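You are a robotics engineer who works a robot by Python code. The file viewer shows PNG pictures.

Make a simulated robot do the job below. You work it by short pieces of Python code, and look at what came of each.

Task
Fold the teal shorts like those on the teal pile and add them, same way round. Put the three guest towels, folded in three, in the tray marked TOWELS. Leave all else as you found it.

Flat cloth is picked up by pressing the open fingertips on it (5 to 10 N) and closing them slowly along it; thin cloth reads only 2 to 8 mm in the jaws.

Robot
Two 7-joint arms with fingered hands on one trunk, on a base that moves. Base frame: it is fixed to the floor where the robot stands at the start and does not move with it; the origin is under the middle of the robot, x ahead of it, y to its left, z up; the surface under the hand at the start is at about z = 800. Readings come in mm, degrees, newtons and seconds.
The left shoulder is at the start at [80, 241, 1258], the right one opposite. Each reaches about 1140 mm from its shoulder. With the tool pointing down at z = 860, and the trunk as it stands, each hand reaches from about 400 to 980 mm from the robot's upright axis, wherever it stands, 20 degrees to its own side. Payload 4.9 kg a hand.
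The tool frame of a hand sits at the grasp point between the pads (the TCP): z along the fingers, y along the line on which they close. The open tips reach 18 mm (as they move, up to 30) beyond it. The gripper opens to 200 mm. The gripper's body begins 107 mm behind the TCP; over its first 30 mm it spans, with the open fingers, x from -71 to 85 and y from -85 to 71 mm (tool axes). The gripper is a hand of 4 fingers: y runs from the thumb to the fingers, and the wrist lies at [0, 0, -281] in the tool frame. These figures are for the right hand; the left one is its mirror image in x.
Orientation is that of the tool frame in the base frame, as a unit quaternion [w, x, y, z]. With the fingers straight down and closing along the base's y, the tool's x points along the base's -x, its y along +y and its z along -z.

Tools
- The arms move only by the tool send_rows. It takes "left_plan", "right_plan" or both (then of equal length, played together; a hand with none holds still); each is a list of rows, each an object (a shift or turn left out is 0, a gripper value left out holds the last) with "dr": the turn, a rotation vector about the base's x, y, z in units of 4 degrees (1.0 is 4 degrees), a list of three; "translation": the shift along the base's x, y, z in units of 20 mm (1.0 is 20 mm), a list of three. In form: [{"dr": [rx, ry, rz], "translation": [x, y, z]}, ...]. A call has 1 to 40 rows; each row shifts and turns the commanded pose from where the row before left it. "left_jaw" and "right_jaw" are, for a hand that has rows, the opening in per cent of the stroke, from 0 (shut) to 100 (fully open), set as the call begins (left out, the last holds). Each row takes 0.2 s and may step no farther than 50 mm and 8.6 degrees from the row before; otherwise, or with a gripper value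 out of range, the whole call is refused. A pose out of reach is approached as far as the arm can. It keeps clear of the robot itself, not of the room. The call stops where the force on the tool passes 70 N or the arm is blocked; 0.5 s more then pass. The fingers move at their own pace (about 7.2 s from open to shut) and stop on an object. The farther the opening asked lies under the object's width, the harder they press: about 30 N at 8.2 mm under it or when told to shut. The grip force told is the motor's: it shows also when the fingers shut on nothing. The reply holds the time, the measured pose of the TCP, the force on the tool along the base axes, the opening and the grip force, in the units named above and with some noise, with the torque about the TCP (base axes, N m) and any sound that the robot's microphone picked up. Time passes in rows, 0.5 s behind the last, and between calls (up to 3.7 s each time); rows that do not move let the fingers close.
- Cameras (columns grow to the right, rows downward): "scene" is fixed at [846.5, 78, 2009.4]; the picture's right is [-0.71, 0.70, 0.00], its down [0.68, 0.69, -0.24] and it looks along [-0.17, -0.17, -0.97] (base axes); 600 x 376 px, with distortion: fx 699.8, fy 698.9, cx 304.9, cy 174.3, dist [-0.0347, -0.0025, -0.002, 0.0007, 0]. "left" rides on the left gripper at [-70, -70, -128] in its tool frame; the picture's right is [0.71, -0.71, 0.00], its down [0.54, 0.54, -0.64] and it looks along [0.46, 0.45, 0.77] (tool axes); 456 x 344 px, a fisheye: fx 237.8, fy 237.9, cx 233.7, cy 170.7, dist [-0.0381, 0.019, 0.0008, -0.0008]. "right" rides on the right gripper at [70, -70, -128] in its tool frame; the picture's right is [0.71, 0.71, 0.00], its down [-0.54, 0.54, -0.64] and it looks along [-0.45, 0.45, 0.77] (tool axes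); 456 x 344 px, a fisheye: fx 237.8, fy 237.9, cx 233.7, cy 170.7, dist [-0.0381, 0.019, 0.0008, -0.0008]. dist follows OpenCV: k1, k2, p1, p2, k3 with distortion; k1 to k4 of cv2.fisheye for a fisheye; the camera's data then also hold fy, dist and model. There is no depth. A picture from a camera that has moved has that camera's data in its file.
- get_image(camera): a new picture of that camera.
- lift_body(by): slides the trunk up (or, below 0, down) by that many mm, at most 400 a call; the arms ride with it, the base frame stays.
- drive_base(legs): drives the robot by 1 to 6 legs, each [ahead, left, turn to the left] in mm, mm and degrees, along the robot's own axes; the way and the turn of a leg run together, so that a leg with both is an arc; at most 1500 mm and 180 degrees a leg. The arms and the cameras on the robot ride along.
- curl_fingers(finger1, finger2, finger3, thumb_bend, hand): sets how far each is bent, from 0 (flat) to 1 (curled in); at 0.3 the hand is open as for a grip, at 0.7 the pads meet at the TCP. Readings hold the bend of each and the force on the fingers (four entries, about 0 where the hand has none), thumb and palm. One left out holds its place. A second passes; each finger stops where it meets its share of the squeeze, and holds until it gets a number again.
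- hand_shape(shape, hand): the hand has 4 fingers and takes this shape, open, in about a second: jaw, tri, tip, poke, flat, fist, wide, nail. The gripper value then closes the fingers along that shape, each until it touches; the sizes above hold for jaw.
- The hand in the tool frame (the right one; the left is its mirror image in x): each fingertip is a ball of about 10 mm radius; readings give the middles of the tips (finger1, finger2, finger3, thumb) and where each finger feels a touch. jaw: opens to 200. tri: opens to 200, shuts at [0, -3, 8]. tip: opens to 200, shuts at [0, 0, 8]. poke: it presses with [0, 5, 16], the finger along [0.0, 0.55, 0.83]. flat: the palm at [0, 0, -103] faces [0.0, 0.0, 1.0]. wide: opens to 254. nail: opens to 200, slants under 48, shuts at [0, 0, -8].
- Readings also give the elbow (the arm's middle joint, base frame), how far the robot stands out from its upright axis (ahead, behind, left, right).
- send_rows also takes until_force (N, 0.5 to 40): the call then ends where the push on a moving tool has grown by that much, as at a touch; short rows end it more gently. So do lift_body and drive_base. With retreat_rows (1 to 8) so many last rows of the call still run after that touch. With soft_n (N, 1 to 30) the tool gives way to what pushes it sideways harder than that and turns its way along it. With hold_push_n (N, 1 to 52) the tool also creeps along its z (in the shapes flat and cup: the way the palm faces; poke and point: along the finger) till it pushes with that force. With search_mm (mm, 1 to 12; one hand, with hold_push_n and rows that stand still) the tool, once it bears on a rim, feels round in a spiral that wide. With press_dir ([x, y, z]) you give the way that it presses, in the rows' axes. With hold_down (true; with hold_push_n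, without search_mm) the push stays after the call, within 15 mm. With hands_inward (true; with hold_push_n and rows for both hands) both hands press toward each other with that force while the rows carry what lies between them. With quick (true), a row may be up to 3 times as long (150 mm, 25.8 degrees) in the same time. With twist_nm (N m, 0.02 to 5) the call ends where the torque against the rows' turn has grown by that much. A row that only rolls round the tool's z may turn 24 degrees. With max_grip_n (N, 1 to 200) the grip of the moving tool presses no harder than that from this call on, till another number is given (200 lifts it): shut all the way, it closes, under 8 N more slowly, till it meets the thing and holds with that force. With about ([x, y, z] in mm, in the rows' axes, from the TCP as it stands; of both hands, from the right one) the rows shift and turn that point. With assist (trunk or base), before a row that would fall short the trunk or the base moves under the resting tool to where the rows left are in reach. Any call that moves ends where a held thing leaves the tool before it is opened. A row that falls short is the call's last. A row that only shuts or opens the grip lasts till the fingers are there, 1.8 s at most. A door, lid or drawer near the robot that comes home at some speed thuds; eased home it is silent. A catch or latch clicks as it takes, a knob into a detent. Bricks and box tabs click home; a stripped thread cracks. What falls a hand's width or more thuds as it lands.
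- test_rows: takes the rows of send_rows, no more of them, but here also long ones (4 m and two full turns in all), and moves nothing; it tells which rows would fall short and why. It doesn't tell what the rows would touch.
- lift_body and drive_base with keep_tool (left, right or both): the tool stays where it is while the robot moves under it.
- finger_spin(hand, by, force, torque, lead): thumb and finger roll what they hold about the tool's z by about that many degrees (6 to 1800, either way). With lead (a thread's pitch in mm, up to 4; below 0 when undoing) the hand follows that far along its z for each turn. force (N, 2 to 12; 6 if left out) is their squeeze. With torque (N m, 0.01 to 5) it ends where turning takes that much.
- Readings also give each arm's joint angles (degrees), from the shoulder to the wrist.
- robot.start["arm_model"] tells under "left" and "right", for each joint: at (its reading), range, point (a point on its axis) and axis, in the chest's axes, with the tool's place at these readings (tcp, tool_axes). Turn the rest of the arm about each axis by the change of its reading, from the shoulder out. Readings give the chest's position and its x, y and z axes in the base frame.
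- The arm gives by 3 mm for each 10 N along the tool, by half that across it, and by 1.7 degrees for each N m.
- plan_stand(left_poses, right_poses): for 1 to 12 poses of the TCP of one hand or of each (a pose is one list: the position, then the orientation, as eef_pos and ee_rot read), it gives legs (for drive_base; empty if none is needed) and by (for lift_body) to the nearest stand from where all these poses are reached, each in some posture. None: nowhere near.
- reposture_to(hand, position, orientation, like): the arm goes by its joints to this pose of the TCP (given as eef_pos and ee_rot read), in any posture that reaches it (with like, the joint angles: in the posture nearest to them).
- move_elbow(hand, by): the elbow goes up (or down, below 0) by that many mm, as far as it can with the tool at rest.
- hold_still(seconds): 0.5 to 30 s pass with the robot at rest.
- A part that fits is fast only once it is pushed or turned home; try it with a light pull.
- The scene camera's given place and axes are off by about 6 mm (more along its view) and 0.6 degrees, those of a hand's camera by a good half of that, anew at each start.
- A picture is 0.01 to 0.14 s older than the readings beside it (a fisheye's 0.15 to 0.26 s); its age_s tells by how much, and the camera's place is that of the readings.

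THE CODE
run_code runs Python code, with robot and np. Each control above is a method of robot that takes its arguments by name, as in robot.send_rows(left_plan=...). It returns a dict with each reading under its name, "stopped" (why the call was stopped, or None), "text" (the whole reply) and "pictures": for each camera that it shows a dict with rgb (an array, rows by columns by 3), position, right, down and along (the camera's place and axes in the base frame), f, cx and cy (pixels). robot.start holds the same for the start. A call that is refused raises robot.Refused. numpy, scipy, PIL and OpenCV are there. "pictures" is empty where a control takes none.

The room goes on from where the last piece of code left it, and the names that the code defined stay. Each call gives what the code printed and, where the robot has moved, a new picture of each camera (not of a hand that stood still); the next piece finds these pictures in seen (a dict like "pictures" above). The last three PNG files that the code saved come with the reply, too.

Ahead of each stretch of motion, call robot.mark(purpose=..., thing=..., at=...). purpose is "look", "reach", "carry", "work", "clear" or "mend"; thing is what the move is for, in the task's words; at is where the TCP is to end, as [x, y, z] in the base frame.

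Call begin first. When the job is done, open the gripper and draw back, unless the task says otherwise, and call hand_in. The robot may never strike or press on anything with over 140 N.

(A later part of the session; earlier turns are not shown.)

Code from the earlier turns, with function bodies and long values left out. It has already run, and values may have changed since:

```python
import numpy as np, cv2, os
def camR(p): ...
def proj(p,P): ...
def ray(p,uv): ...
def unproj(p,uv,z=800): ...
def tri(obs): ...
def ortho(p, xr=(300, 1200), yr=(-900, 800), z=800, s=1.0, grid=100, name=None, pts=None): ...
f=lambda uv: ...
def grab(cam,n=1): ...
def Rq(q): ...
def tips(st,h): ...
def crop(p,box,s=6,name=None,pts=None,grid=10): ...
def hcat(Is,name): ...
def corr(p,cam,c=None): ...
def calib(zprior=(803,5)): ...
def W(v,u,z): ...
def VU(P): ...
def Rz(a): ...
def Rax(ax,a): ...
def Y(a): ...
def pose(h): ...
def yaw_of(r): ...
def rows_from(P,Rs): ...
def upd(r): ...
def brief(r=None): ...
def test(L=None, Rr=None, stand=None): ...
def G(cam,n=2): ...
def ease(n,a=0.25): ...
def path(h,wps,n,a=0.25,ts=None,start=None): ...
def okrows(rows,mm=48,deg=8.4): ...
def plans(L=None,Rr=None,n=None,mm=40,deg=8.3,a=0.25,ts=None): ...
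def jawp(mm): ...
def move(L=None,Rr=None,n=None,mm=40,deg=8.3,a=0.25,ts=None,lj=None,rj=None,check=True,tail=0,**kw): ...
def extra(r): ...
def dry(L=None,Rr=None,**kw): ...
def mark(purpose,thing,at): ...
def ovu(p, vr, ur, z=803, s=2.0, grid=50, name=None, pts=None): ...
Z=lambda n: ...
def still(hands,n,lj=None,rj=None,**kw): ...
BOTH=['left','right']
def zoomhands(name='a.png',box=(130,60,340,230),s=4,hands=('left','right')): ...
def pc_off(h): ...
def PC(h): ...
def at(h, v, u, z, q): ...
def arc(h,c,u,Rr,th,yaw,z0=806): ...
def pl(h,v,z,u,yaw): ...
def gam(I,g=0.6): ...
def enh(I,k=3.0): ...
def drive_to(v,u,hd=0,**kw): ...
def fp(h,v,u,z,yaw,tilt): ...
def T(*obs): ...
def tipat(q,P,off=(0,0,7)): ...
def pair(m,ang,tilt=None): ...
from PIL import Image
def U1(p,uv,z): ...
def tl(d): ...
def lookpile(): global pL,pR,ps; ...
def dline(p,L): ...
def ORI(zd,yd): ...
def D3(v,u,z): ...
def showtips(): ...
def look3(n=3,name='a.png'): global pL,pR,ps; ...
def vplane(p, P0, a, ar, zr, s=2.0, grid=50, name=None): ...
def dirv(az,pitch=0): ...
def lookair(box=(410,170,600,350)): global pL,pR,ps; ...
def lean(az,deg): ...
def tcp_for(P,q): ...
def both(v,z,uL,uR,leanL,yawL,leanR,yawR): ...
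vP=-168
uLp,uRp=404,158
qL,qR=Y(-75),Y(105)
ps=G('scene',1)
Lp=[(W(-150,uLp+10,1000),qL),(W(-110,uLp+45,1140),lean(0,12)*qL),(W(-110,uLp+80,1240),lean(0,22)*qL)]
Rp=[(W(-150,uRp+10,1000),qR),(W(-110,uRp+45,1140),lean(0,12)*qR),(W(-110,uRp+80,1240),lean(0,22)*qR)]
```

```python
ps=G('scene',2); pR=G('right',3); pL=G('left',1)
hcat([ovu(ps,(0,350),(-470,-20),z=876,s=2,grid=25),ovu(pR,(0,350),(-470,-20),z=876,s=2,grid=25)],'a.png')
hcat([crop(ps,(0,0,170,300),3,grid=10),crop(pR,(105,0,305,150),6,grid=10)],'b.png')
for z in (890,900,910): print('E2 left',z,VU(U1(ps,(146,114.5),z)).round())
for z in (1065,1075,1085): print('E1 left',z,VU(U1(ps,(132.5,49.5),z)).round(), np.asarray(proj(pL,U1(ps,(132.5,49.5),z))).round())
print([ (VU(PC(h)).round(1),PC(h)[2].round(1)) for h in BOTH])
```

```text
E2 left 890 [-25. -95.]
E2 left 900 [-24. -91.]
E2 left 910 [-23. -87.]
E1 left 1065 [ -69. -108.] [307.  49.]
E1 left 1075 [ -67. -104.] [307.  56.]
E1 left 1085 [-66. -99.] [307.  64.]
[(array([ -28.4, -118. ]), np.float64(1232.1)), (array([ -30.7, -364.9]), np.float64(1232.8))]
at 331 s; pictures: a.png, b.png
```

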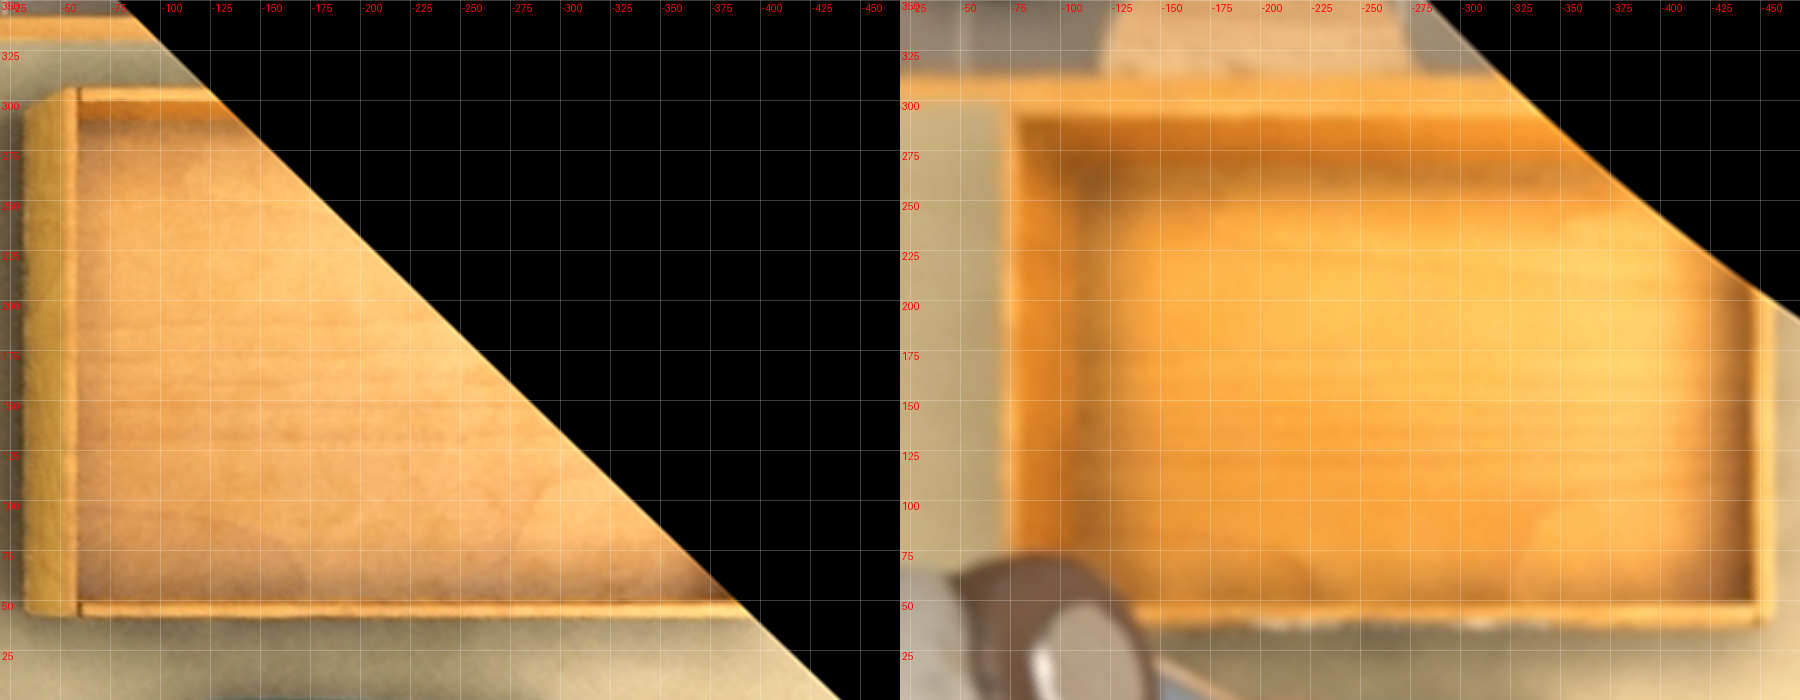

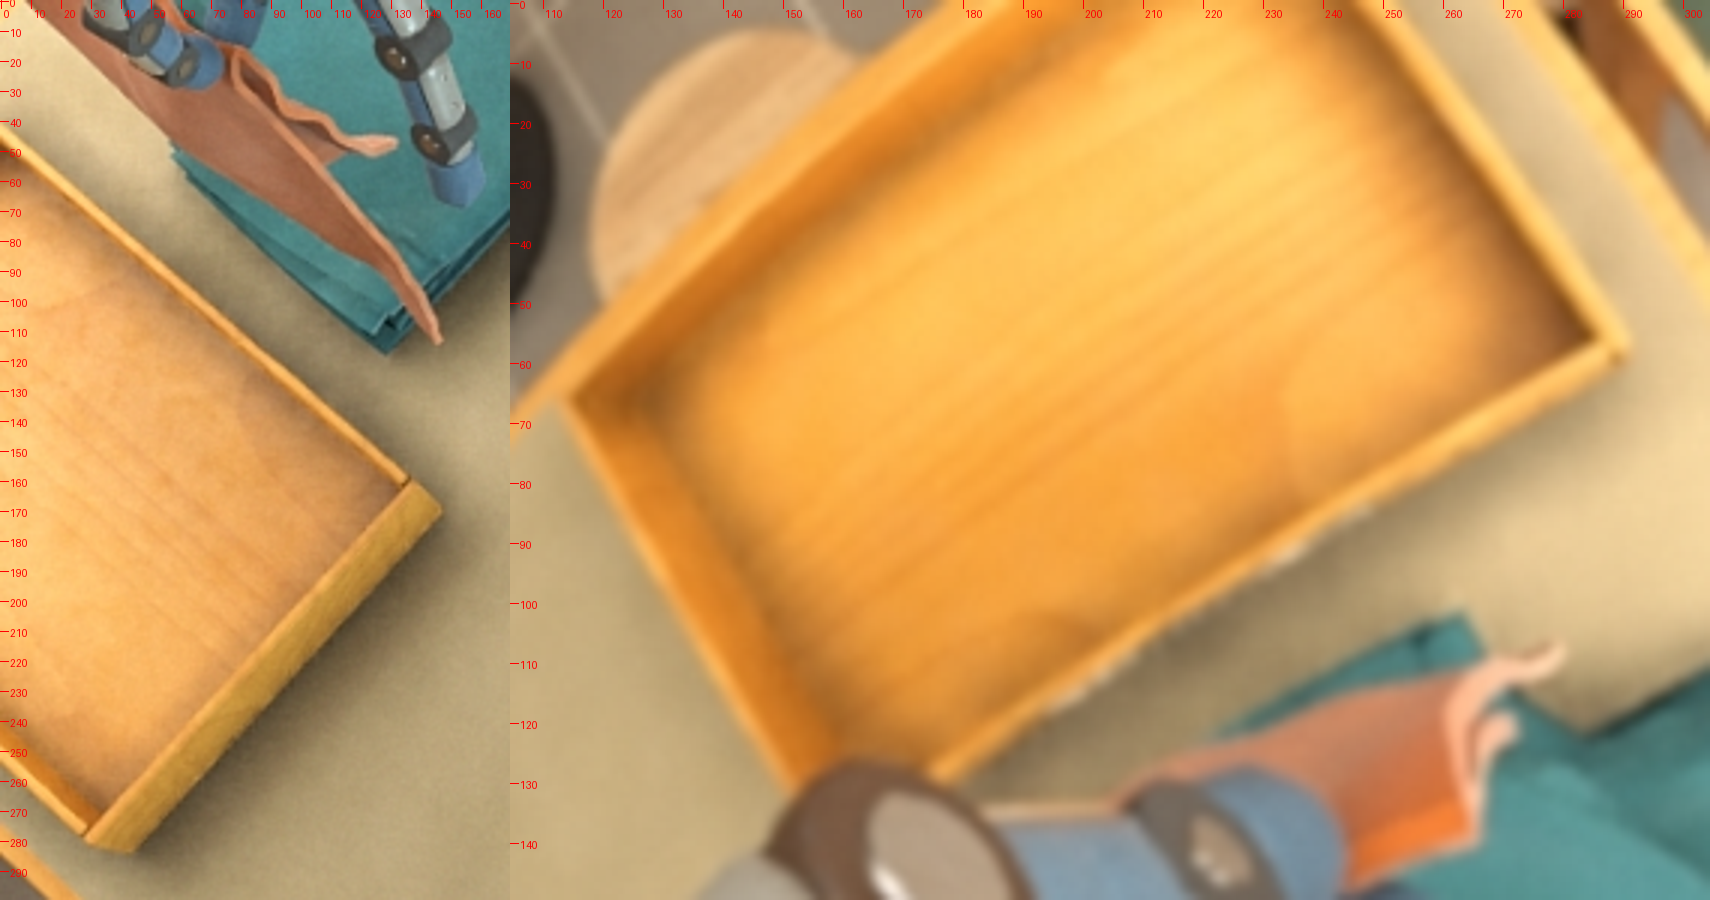

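```python
uT=-259
def trayp(v,z,ln,hw=123.5,um=None,yl=-75,yr=105):
    um=uT if um is None else um
    return at('left',v,um+hw,z,lean(0,ln)*Y(yl)),at('right',v,um-hw,z,lean(0,ln)*Y(yr))
wpA=[(55,1222,25),(90,1185,27),(96,1152,28)]
wpB=[(104,1143,28),(130,1124,29),(212,1062,32),(298,988,35)]
wpC=[(262,969,32),(222,953,26),(165,908,15),(122,860,5),(106,835,2)]
PP=[trayp(*w) for w in wpA+wpB+wpC]
print(test([p[0] for p in PP],[p[1] for p in PP]))
mark('work','orange guest towel',PP[-1][1][0])
PP=[trayp(*w) for w in wpA]
r=move([p[0] for p in PP],[p[1] for p in PP],mm=18,tail=3)
PP=[trayp(*w) for w in wpB]
r=move([p[0] for p in PP],[p[1] for p in PP],mm=20,tail=1)
def looktray(z=815):
    global ps,pL,pR
    ps=G('scene',2); pL=G('left',1); pR=G('right',1)
    hcat([crop(ps,(0,40,160,300),4,grid=10),ovu(ps,(20,330),(-400,-40),z=z,s=3.3,grid=25)],'a.png')
    Image.fromarray(np.hstack([pL['rgb'],pR['rgb']]).astype(np.uint8)).resize((1824,688),Image.LANCZOS).save('h.png')
looktray()
```

```text
every row is in reach
left fingertips at the last pose, as now bent (base frame): [[951.0, -522.0, 839.0], [933.0, -408.0, 835.0], [891.0, -299.0, 837.0], [912.0, -413.0, 835.0]]
right fingertips at the last pose, as now bent (base frame): [[979.0, -778.0, 842.0], [935.0, -659.0, 835.0], [916.0, -544.0, 836.0], [954.0, -654.0, 835.0]]
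rows 16
t=334.1 stopped=None base=[168.2, -539.8, 5.2] chest=[175.0, -537.3, 1427.4]
 left: p=[ 907.7 -411.4 1159.6] vu=[  91. -135.] yaw=-73.7 z=[ 0.47  0.05 -0.88] F=[-0.6, -0.5, -0.3] open=0.0 grip=29.9 ff=[0.0, 0.0, 0.0, 0.0, 0.0, 0.1] J=[33.6, 84.7, -88.2, 110.5, 58.0, -87.0, 86.7]
 right: p=[ 932.3 -656.7 1159.5] vu=[  93. -382.] yaw=106.5 z=[ 0.47  0.04 -0.88] F=[-0.5, 0.0, -0.4] open=1.5 grip=30.5 ff=[0.1, 0.0, 0.0, 0.0, 0.0, 0.0] J=[47.7, 96.6, -97.1, 114.6, 65.6, -70.8, -117.1]
  > left joints allow a turn about the tool's z of: [270.0, -120.0]
  > right joints allow a turn about the tool's z of: [330.0, -60.0]
rows 18
t=339.0 stopped=None base=[168.2, -539.8, 5.2] chest=[176.6, -537.0, 1429.2]
 left: p=[1107.7 -394.5  993.5] vu=[ 292. -136.] yaw=-72.8 z=[ 0.57  0.05 -0.82] F=[-0.4, -0.8, -1.5] open=0.0 grip=30.0 ff=[0.1, 0.0, 0.0, 0.1, 0.0, 0.1] J=[20.6, 74.2, -94.4, 70.4, 45.4, -61.0, 72.1]
 right: p=[1132.5 -638.9  993.7] vu=[ 294. -382.] yaw=106.9 z=[ 0.57  0.05 -0.82] F=[-0.5, -1.2, -0.8] open=1.5 grip=30.2 ff=[0.0, 0.1, 0.0, 0.0, 0.1, 0.0] J=[31.1, 81.5, -105.4, 74.6, 53.9, -51.4, -129.1]
  > left joints allow a turn about the tool's z of: [260.0, -140.0]
  > right joints allow a turn about the tool's z of: [360.0, -60.0]
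at 339 s; pictures: scene, right, left, a.png, h.png
```

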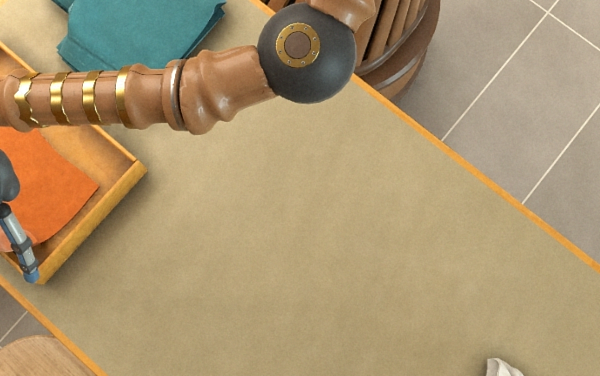

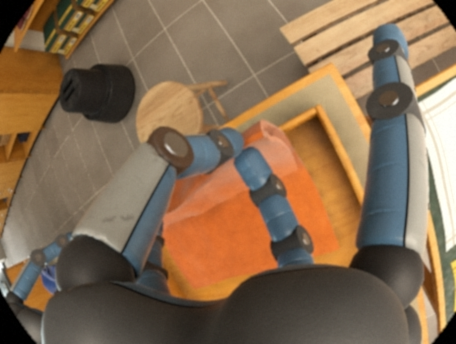

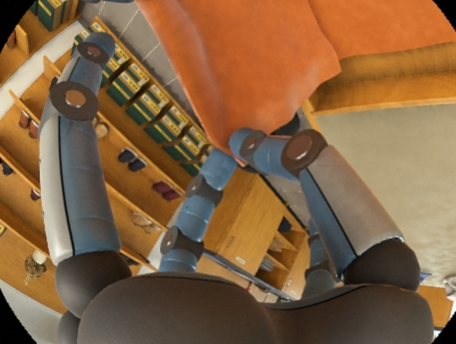

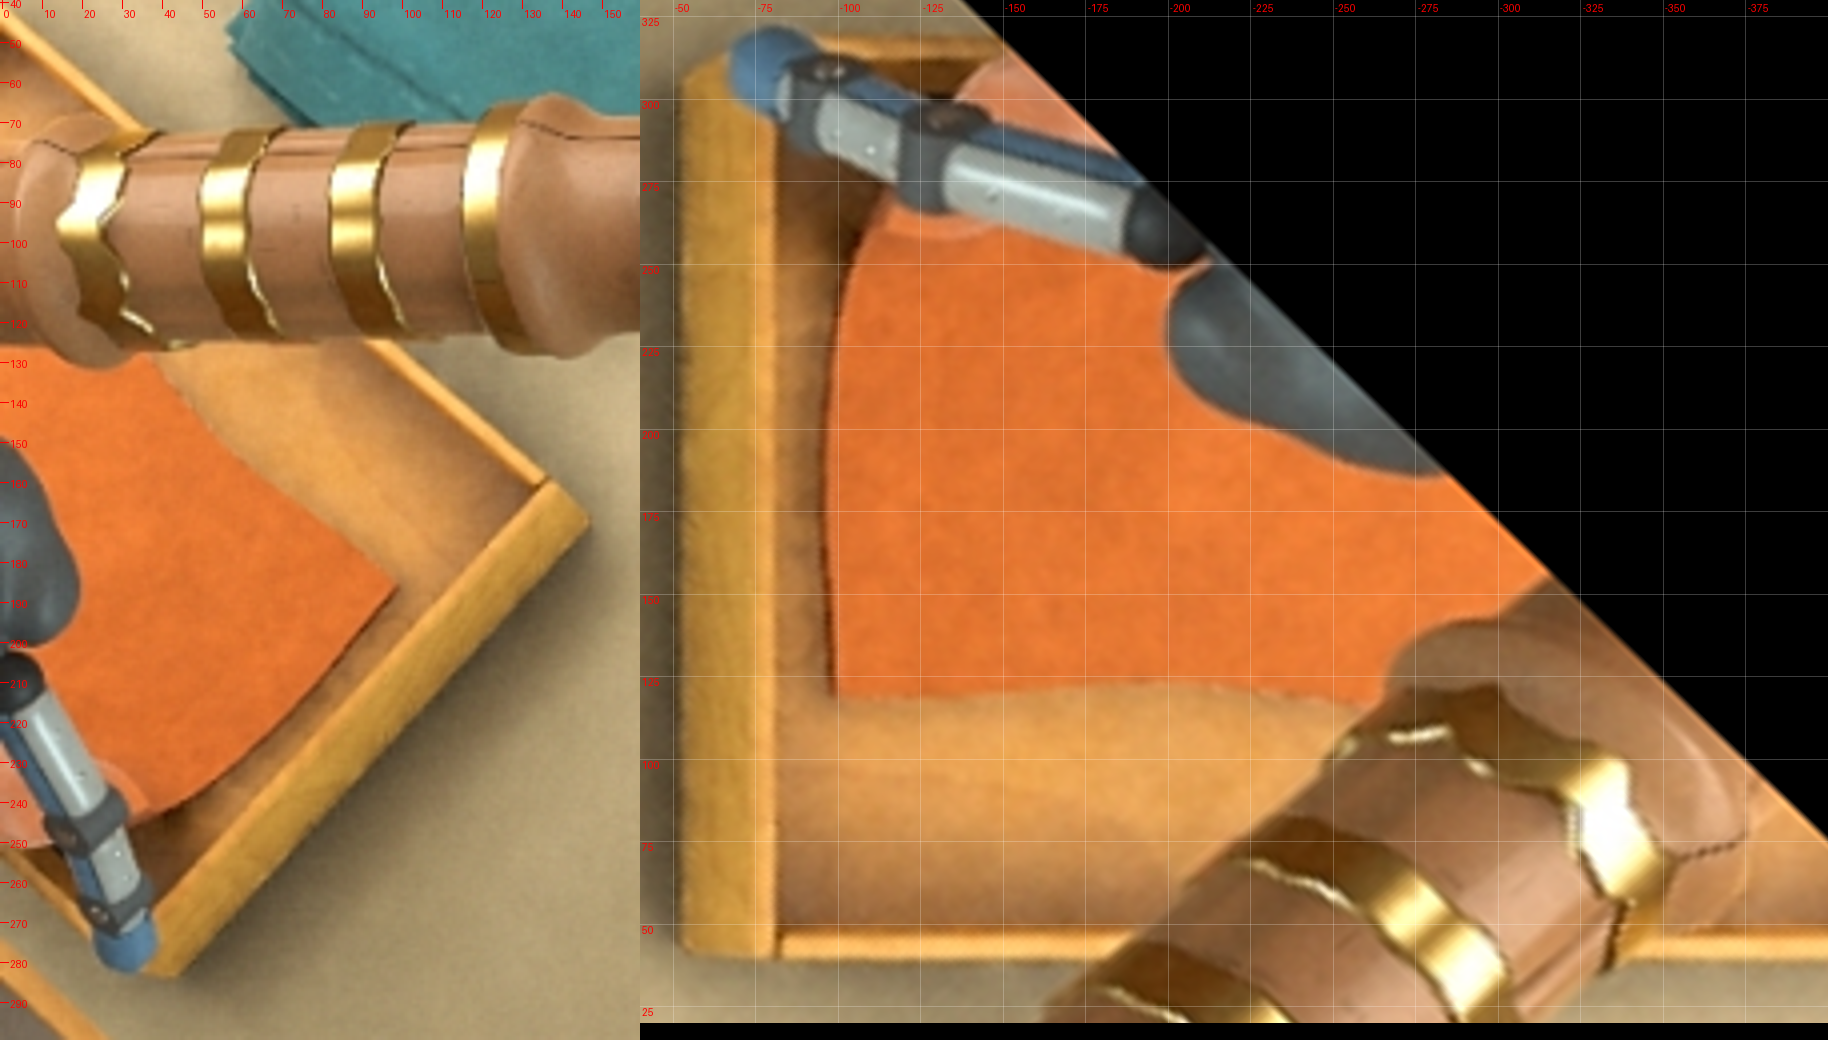

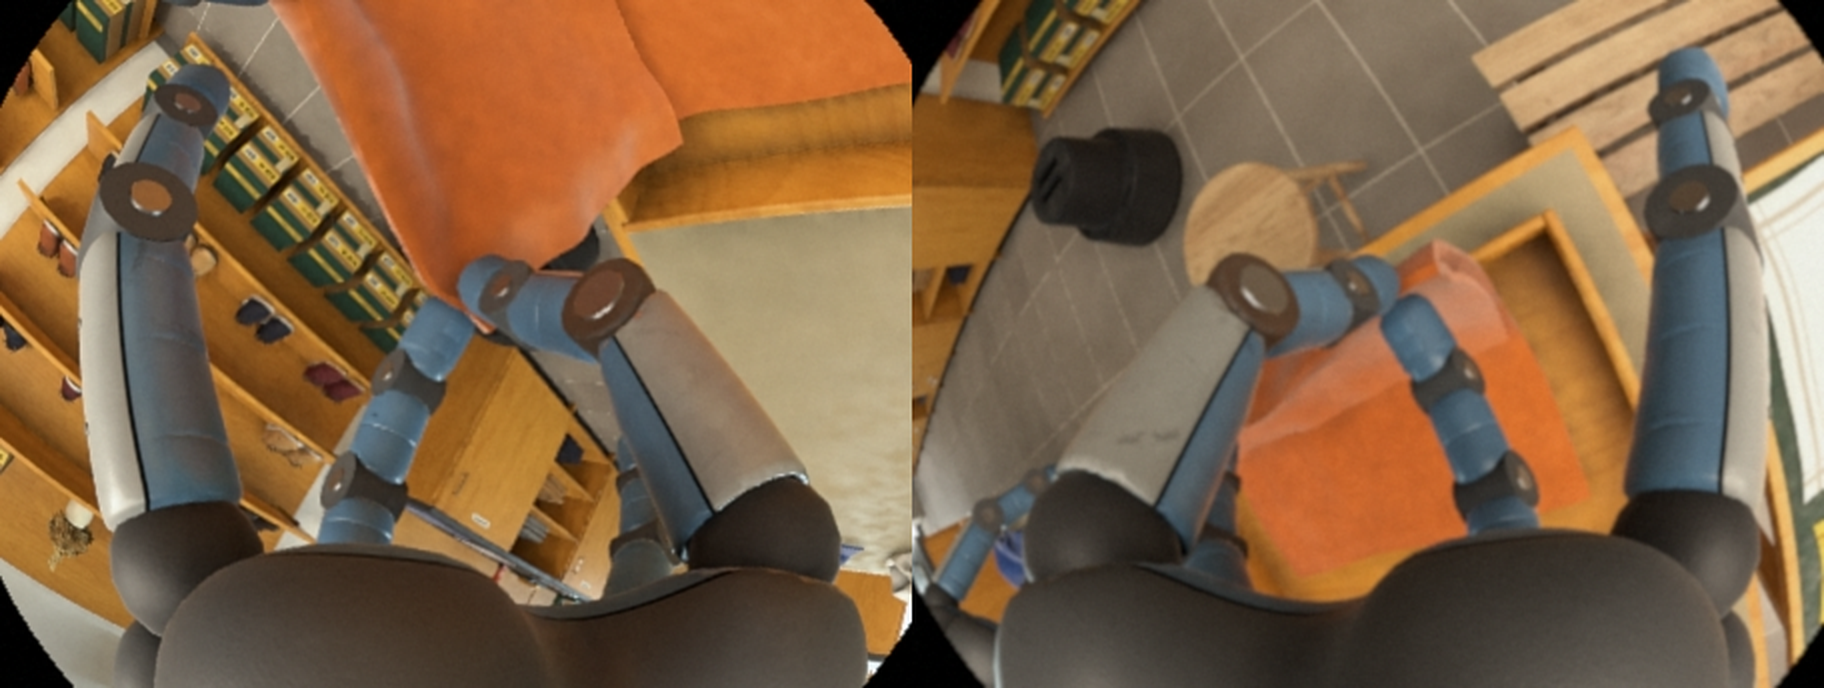

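```python
print('E2 right',VU(U1(pR,(338,248),812)).round())
E1=T((ps,(36.5,241.5)),(pL,(341,72)))
for uv in [(332,50),(320,25),(308,0)]:
    print(uv,[VU(U1(pL,uv,z)).round().tolist() for z in (820,835)])
for uv in [(298,168),(268,180),(220,200),(170,220)]:
    print(uv,[VU(U1(pR,uv,z)).round().tolist() for z in (820,835)])
ovu(pR,(20,330),(-470,-40),z=815,s=3,grid=25,name='a.png')
```

```text
E2 right [ 111. -393.]
[ 257. -102.] 844.7 [0.5, 0.5]
(332, 50) [[264.0, -119.0], [258.0, -125.0]]
(320, 25) [[263.0, -151.0], [257.0, -155.0]]
(308, 0) [[260.0, -182.0], [255.0, -184.0]]
(298, 168) [[252.0, -391.0], [254.0, -393.0]]
(268, 180) [[256.0, -345.0], [258.0, -349.0]]
(220, 200) [[261.0, -262.0], [263.0, -270.0]]
(170, 220) [[268.0, -152.0], [269.0, -165.0]]
at 339 s; pictures: a.png
```

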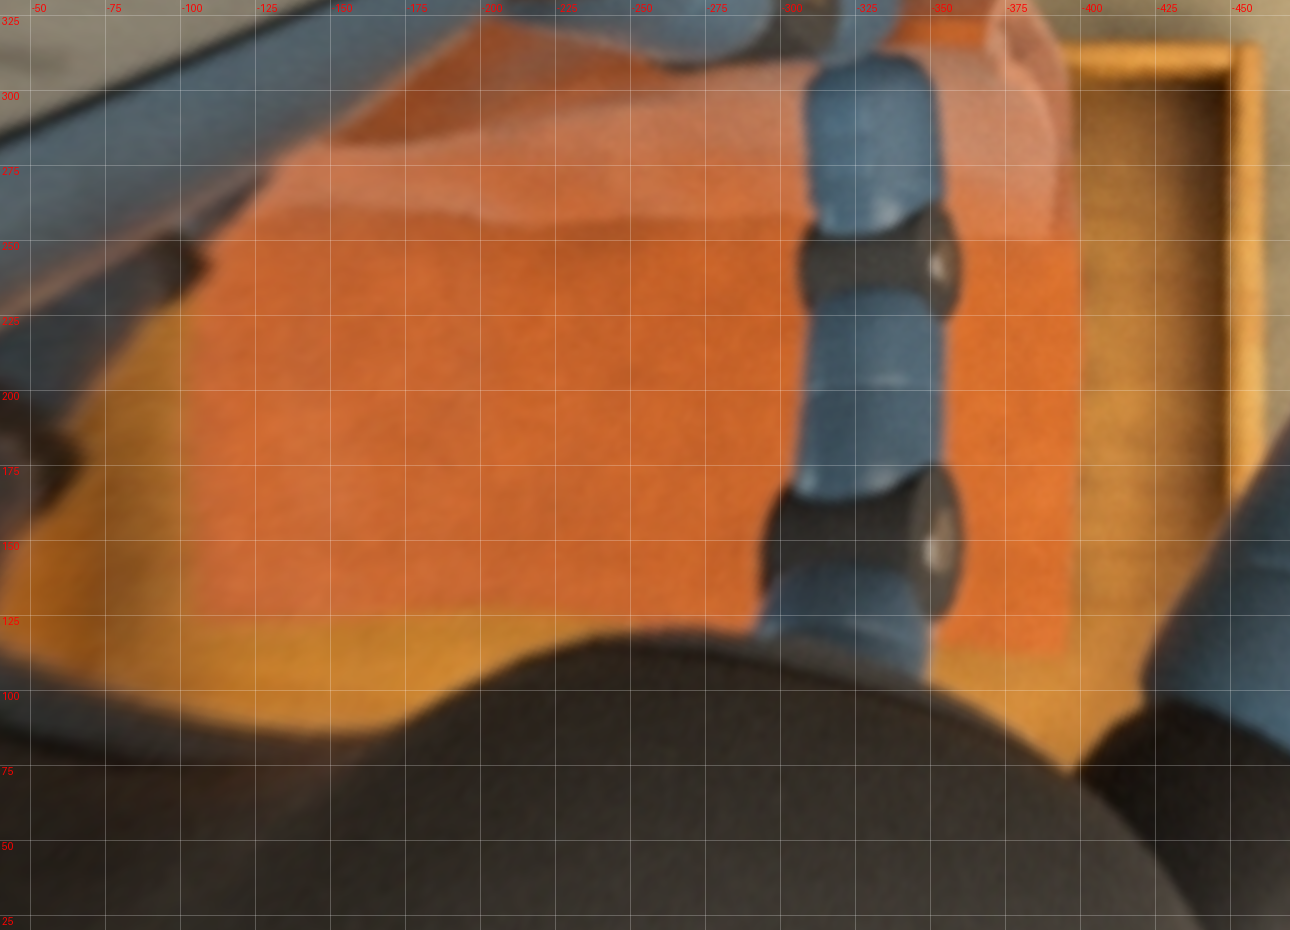

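```python
wpC=[(292,977,35),(262,972,32),(230,963,28),(192,943,21),(152,908,12),(122,866,4),(109,838,1)]
PP=[trayp(*w,um=-256) for w in wpC]
r=move([p[0] for p in PP],[p[1] for p in PP],mm=15,tail=1)
showtips()
looktray(826)
```

```text
rows 23
t=344.3 stopped=None base=[168.2, -539.8, 5.2] chest=[175.8, -537.1, 1429.0]
 left: p=[ 924.3 -407.9  847.4] vu=[ 108. -133.] yaw=-75.2 z=[ 0.02 -0.   -1.  ] F=[0.6, -0.4, -1.0] open=0.0 grip=29.6 ff=[0.0, 0.0, 0.0, 0.0, 0.0, 0.1] J=[21.3, 66.1, -96.1, 68.9, 68.2, -75.3, 61.4]
 right: p=[ 947.8 -652.5  846. ] vu=[ 109. -379.] yaw=105.0 z=[ 0.02  0.   -1.  ] F=[-0.1, -1.5, 0.7] open=1.1 grip=30.0 ff=[0.0, 0.0, 0.0, 0.0, 0.0, 0.0] J=[31.4, 74.2, -109.0, 73.3, 78.1, -66.6, -142.8]
  > left joints allow a turn about the tool's z of: [230.0, -120.0]
  > right joints allow a turn about the tool's z of: [330.0, -20.0]
left [([127.0, -247.0], 842), ([119.0, -131.0], 839), ([88.0, -18.0], 840), ([99.0, -135.0], 839)]
right [([131.0, -504.0], 844), ([99.0, -381.0], 838), ([89.0, -264.0], 840), ([117.0, -377.0], 838)]
at 344 s; pictures: scene, right, left, a.png, h.png
```

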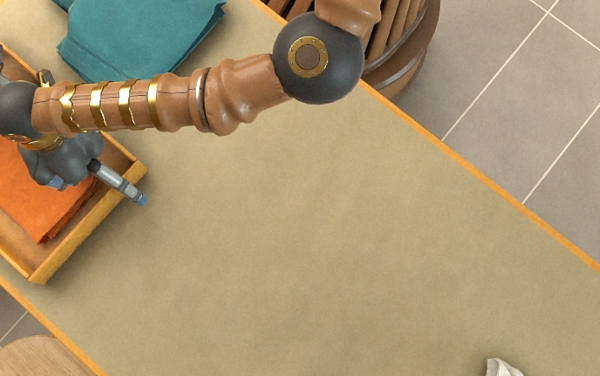

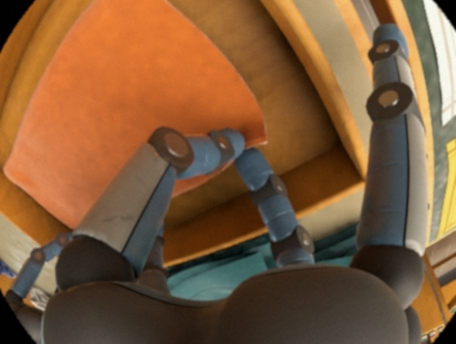

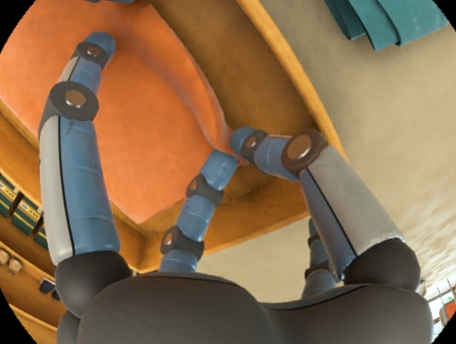

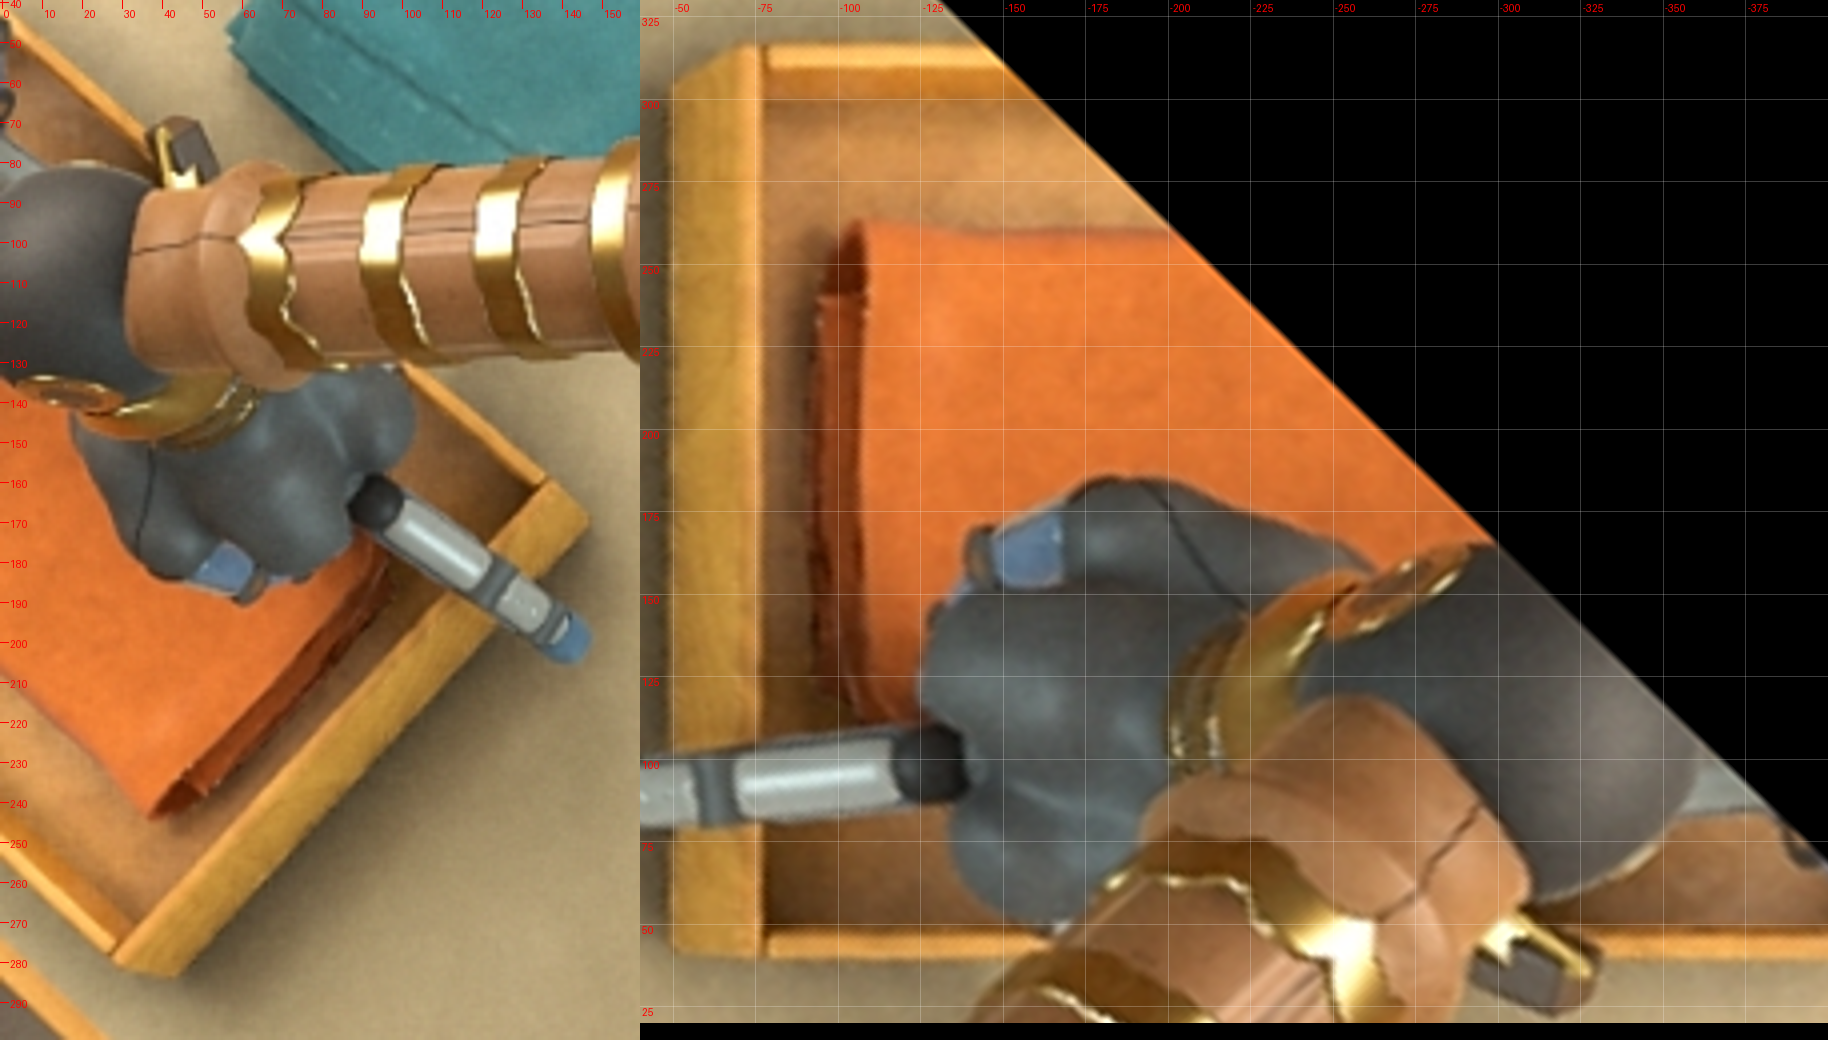

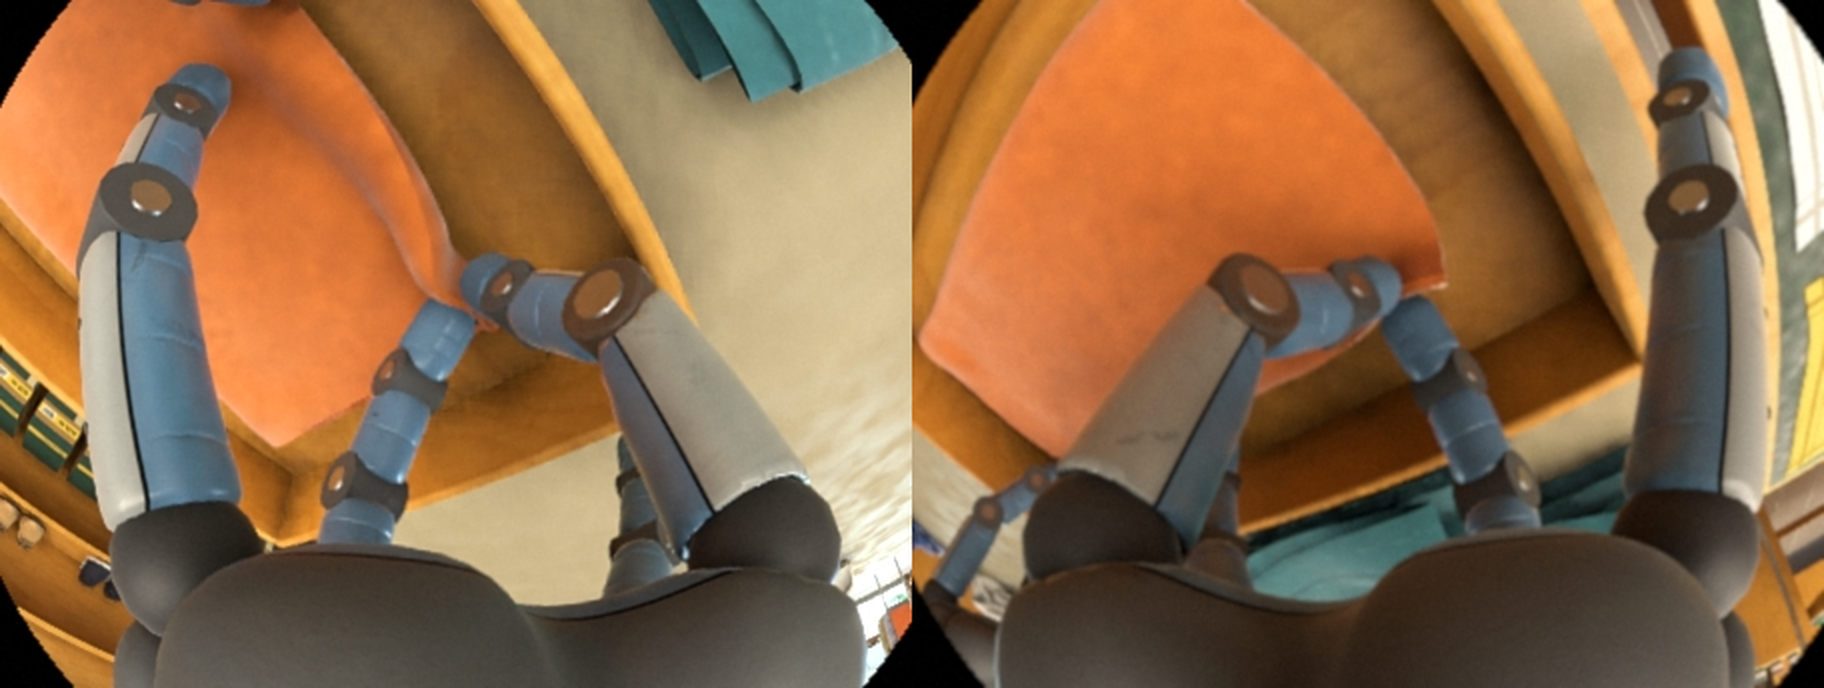

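```python
P_=trayp(115,831,0,um=-256)
mark('clear','orange guest towel',W(115,-379,960))
r=move([P_[0]],[P_[1]],n=3)
still(BOTH,5,lj=32,rj=32)
PP=[trayp(112,875,0,um=-256),trayp(85,960,6,um=-250),trayp(20,1010,10,um=-240)]
r=move([p[0] for p in PP],[p[1] for p in PP],mm=22,tail=1)
looktray(826)
hcat([ovu(pR,(20,330),(-470,-40),z=826,s=2.1,grid=25),ovu(pL,(20,330),(-470,-40),z=826,s=2.1,grid=25)],'b.png')
```

```text
rows 3
t=345.3 stopped=None base=[168.2, -539.8, 5.2] chest=[175.7, -537.3, 1429.0]
 left: p=[ 930.1 -407.4  839.3] vu=[ 114. -133.] yaw=-75.2 z=[-0.    0.01 -1.  ] F=[0.2, 0.1, 0.8] open=0.0 grip=30.2 ff=[0.0, 0.1, 0.1, 0.0, 0.0, 0.0] J=[19.3, 65.8, -95.3, 64.8, 69.3, -75.5, 59.1]
 right: p=[ 955.3 -652.5  838.5] vu=[ 117. -380.] yaw=104.8 z=[-0. -0. -1.] F=[-1.0, -0.2, 0.7] open=1.1 grip=30.2 ff=[0.0, 0.1, 0.0, 0.1, 0.1, 0.0] J=[29.6, 73.3, -108.2, 68.9, 79.9, -67.4, -145.8]
  > left joints allow a turn about the tool's z of: [230.0, -120.0]
  > right joints allow a turn about the tool's z of: [330.0, -20.0]
t=347.0 stopped=None base=[168.2, -539.8, 5.2] chest=[175.9, -537.0, 1429.0]
 left: p=[ 930.3 -406.9  838.9] vu=[ 114. -133.] yaw=-75.2 z=[-0.    0.01 -1.  ] F=[0.7, 0.4, -0.1] open=31.4 grip=0.1 ff=[0.0, 0.0, 0.1, 0.0, 0.0, 0.1] J=[19.4, 65.7, -95.3, 64.8, 69.3, -75.5, 59.2]
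 right: p=[ 955.  -652.7  838.9] vu=[ 116. -380.] yaw=105.0 z=[-0. -0. -1.] F=[-0.7, -0.1, 0.4] open=32.6 grip=0.0 ff=[0.0, 0.1, 0.1, 0.1, 0.0, 0.0] J=[29.7, 73.4, -108.2, 69.2, 79.7, -67.4, -145.6]
  > left joints allow a turn about the tool's z of: [230.0, -120.0]
  > right joints allow a turn about the tool's z of: [330.0, -20.0]
rows 14
t=350.0 stopped=None base=[168.2, -539.8, 5.2] chest=[174.6, -536.9, 1428.3]
 left: p=[ 833.9 -399.  1018.9] vu=[  19. -116.] yaw=-74.4 z=[ 0.17  0.02 -0.99] F=[-0.2, -0.1, -0.4] open=31.1 grip=0.1 ff=[0.0, 0.1, 0.0, 0.0, 0.1, 0.0] J=[35.7, 75.2, -94.7, 106.8, 64.9, -86.8, 82.4]
 right: p=[ 856.8 -645.1 1018.2] vu=[  19. -363.] yaw=105.0 z=[ 0.17  0.02 -0.99] F=[1.5, 0.0, -0.3] open=32.6 grip=0.0 ff=[0.1, 0.0, 0.1, 0.0, 0.0, 0.1] J=[43.7, 87.5, -105.0, 109.7, 72.8, -73.0, -120.2]
  > left joints allow a turn about the tool's z of: [260.0, -110.0]
  > right joints allow a turn about the tool's z of: [320.0, -50.0]
at 350 s; pictures: scene, right, left, a.png, h.png, b.png
```

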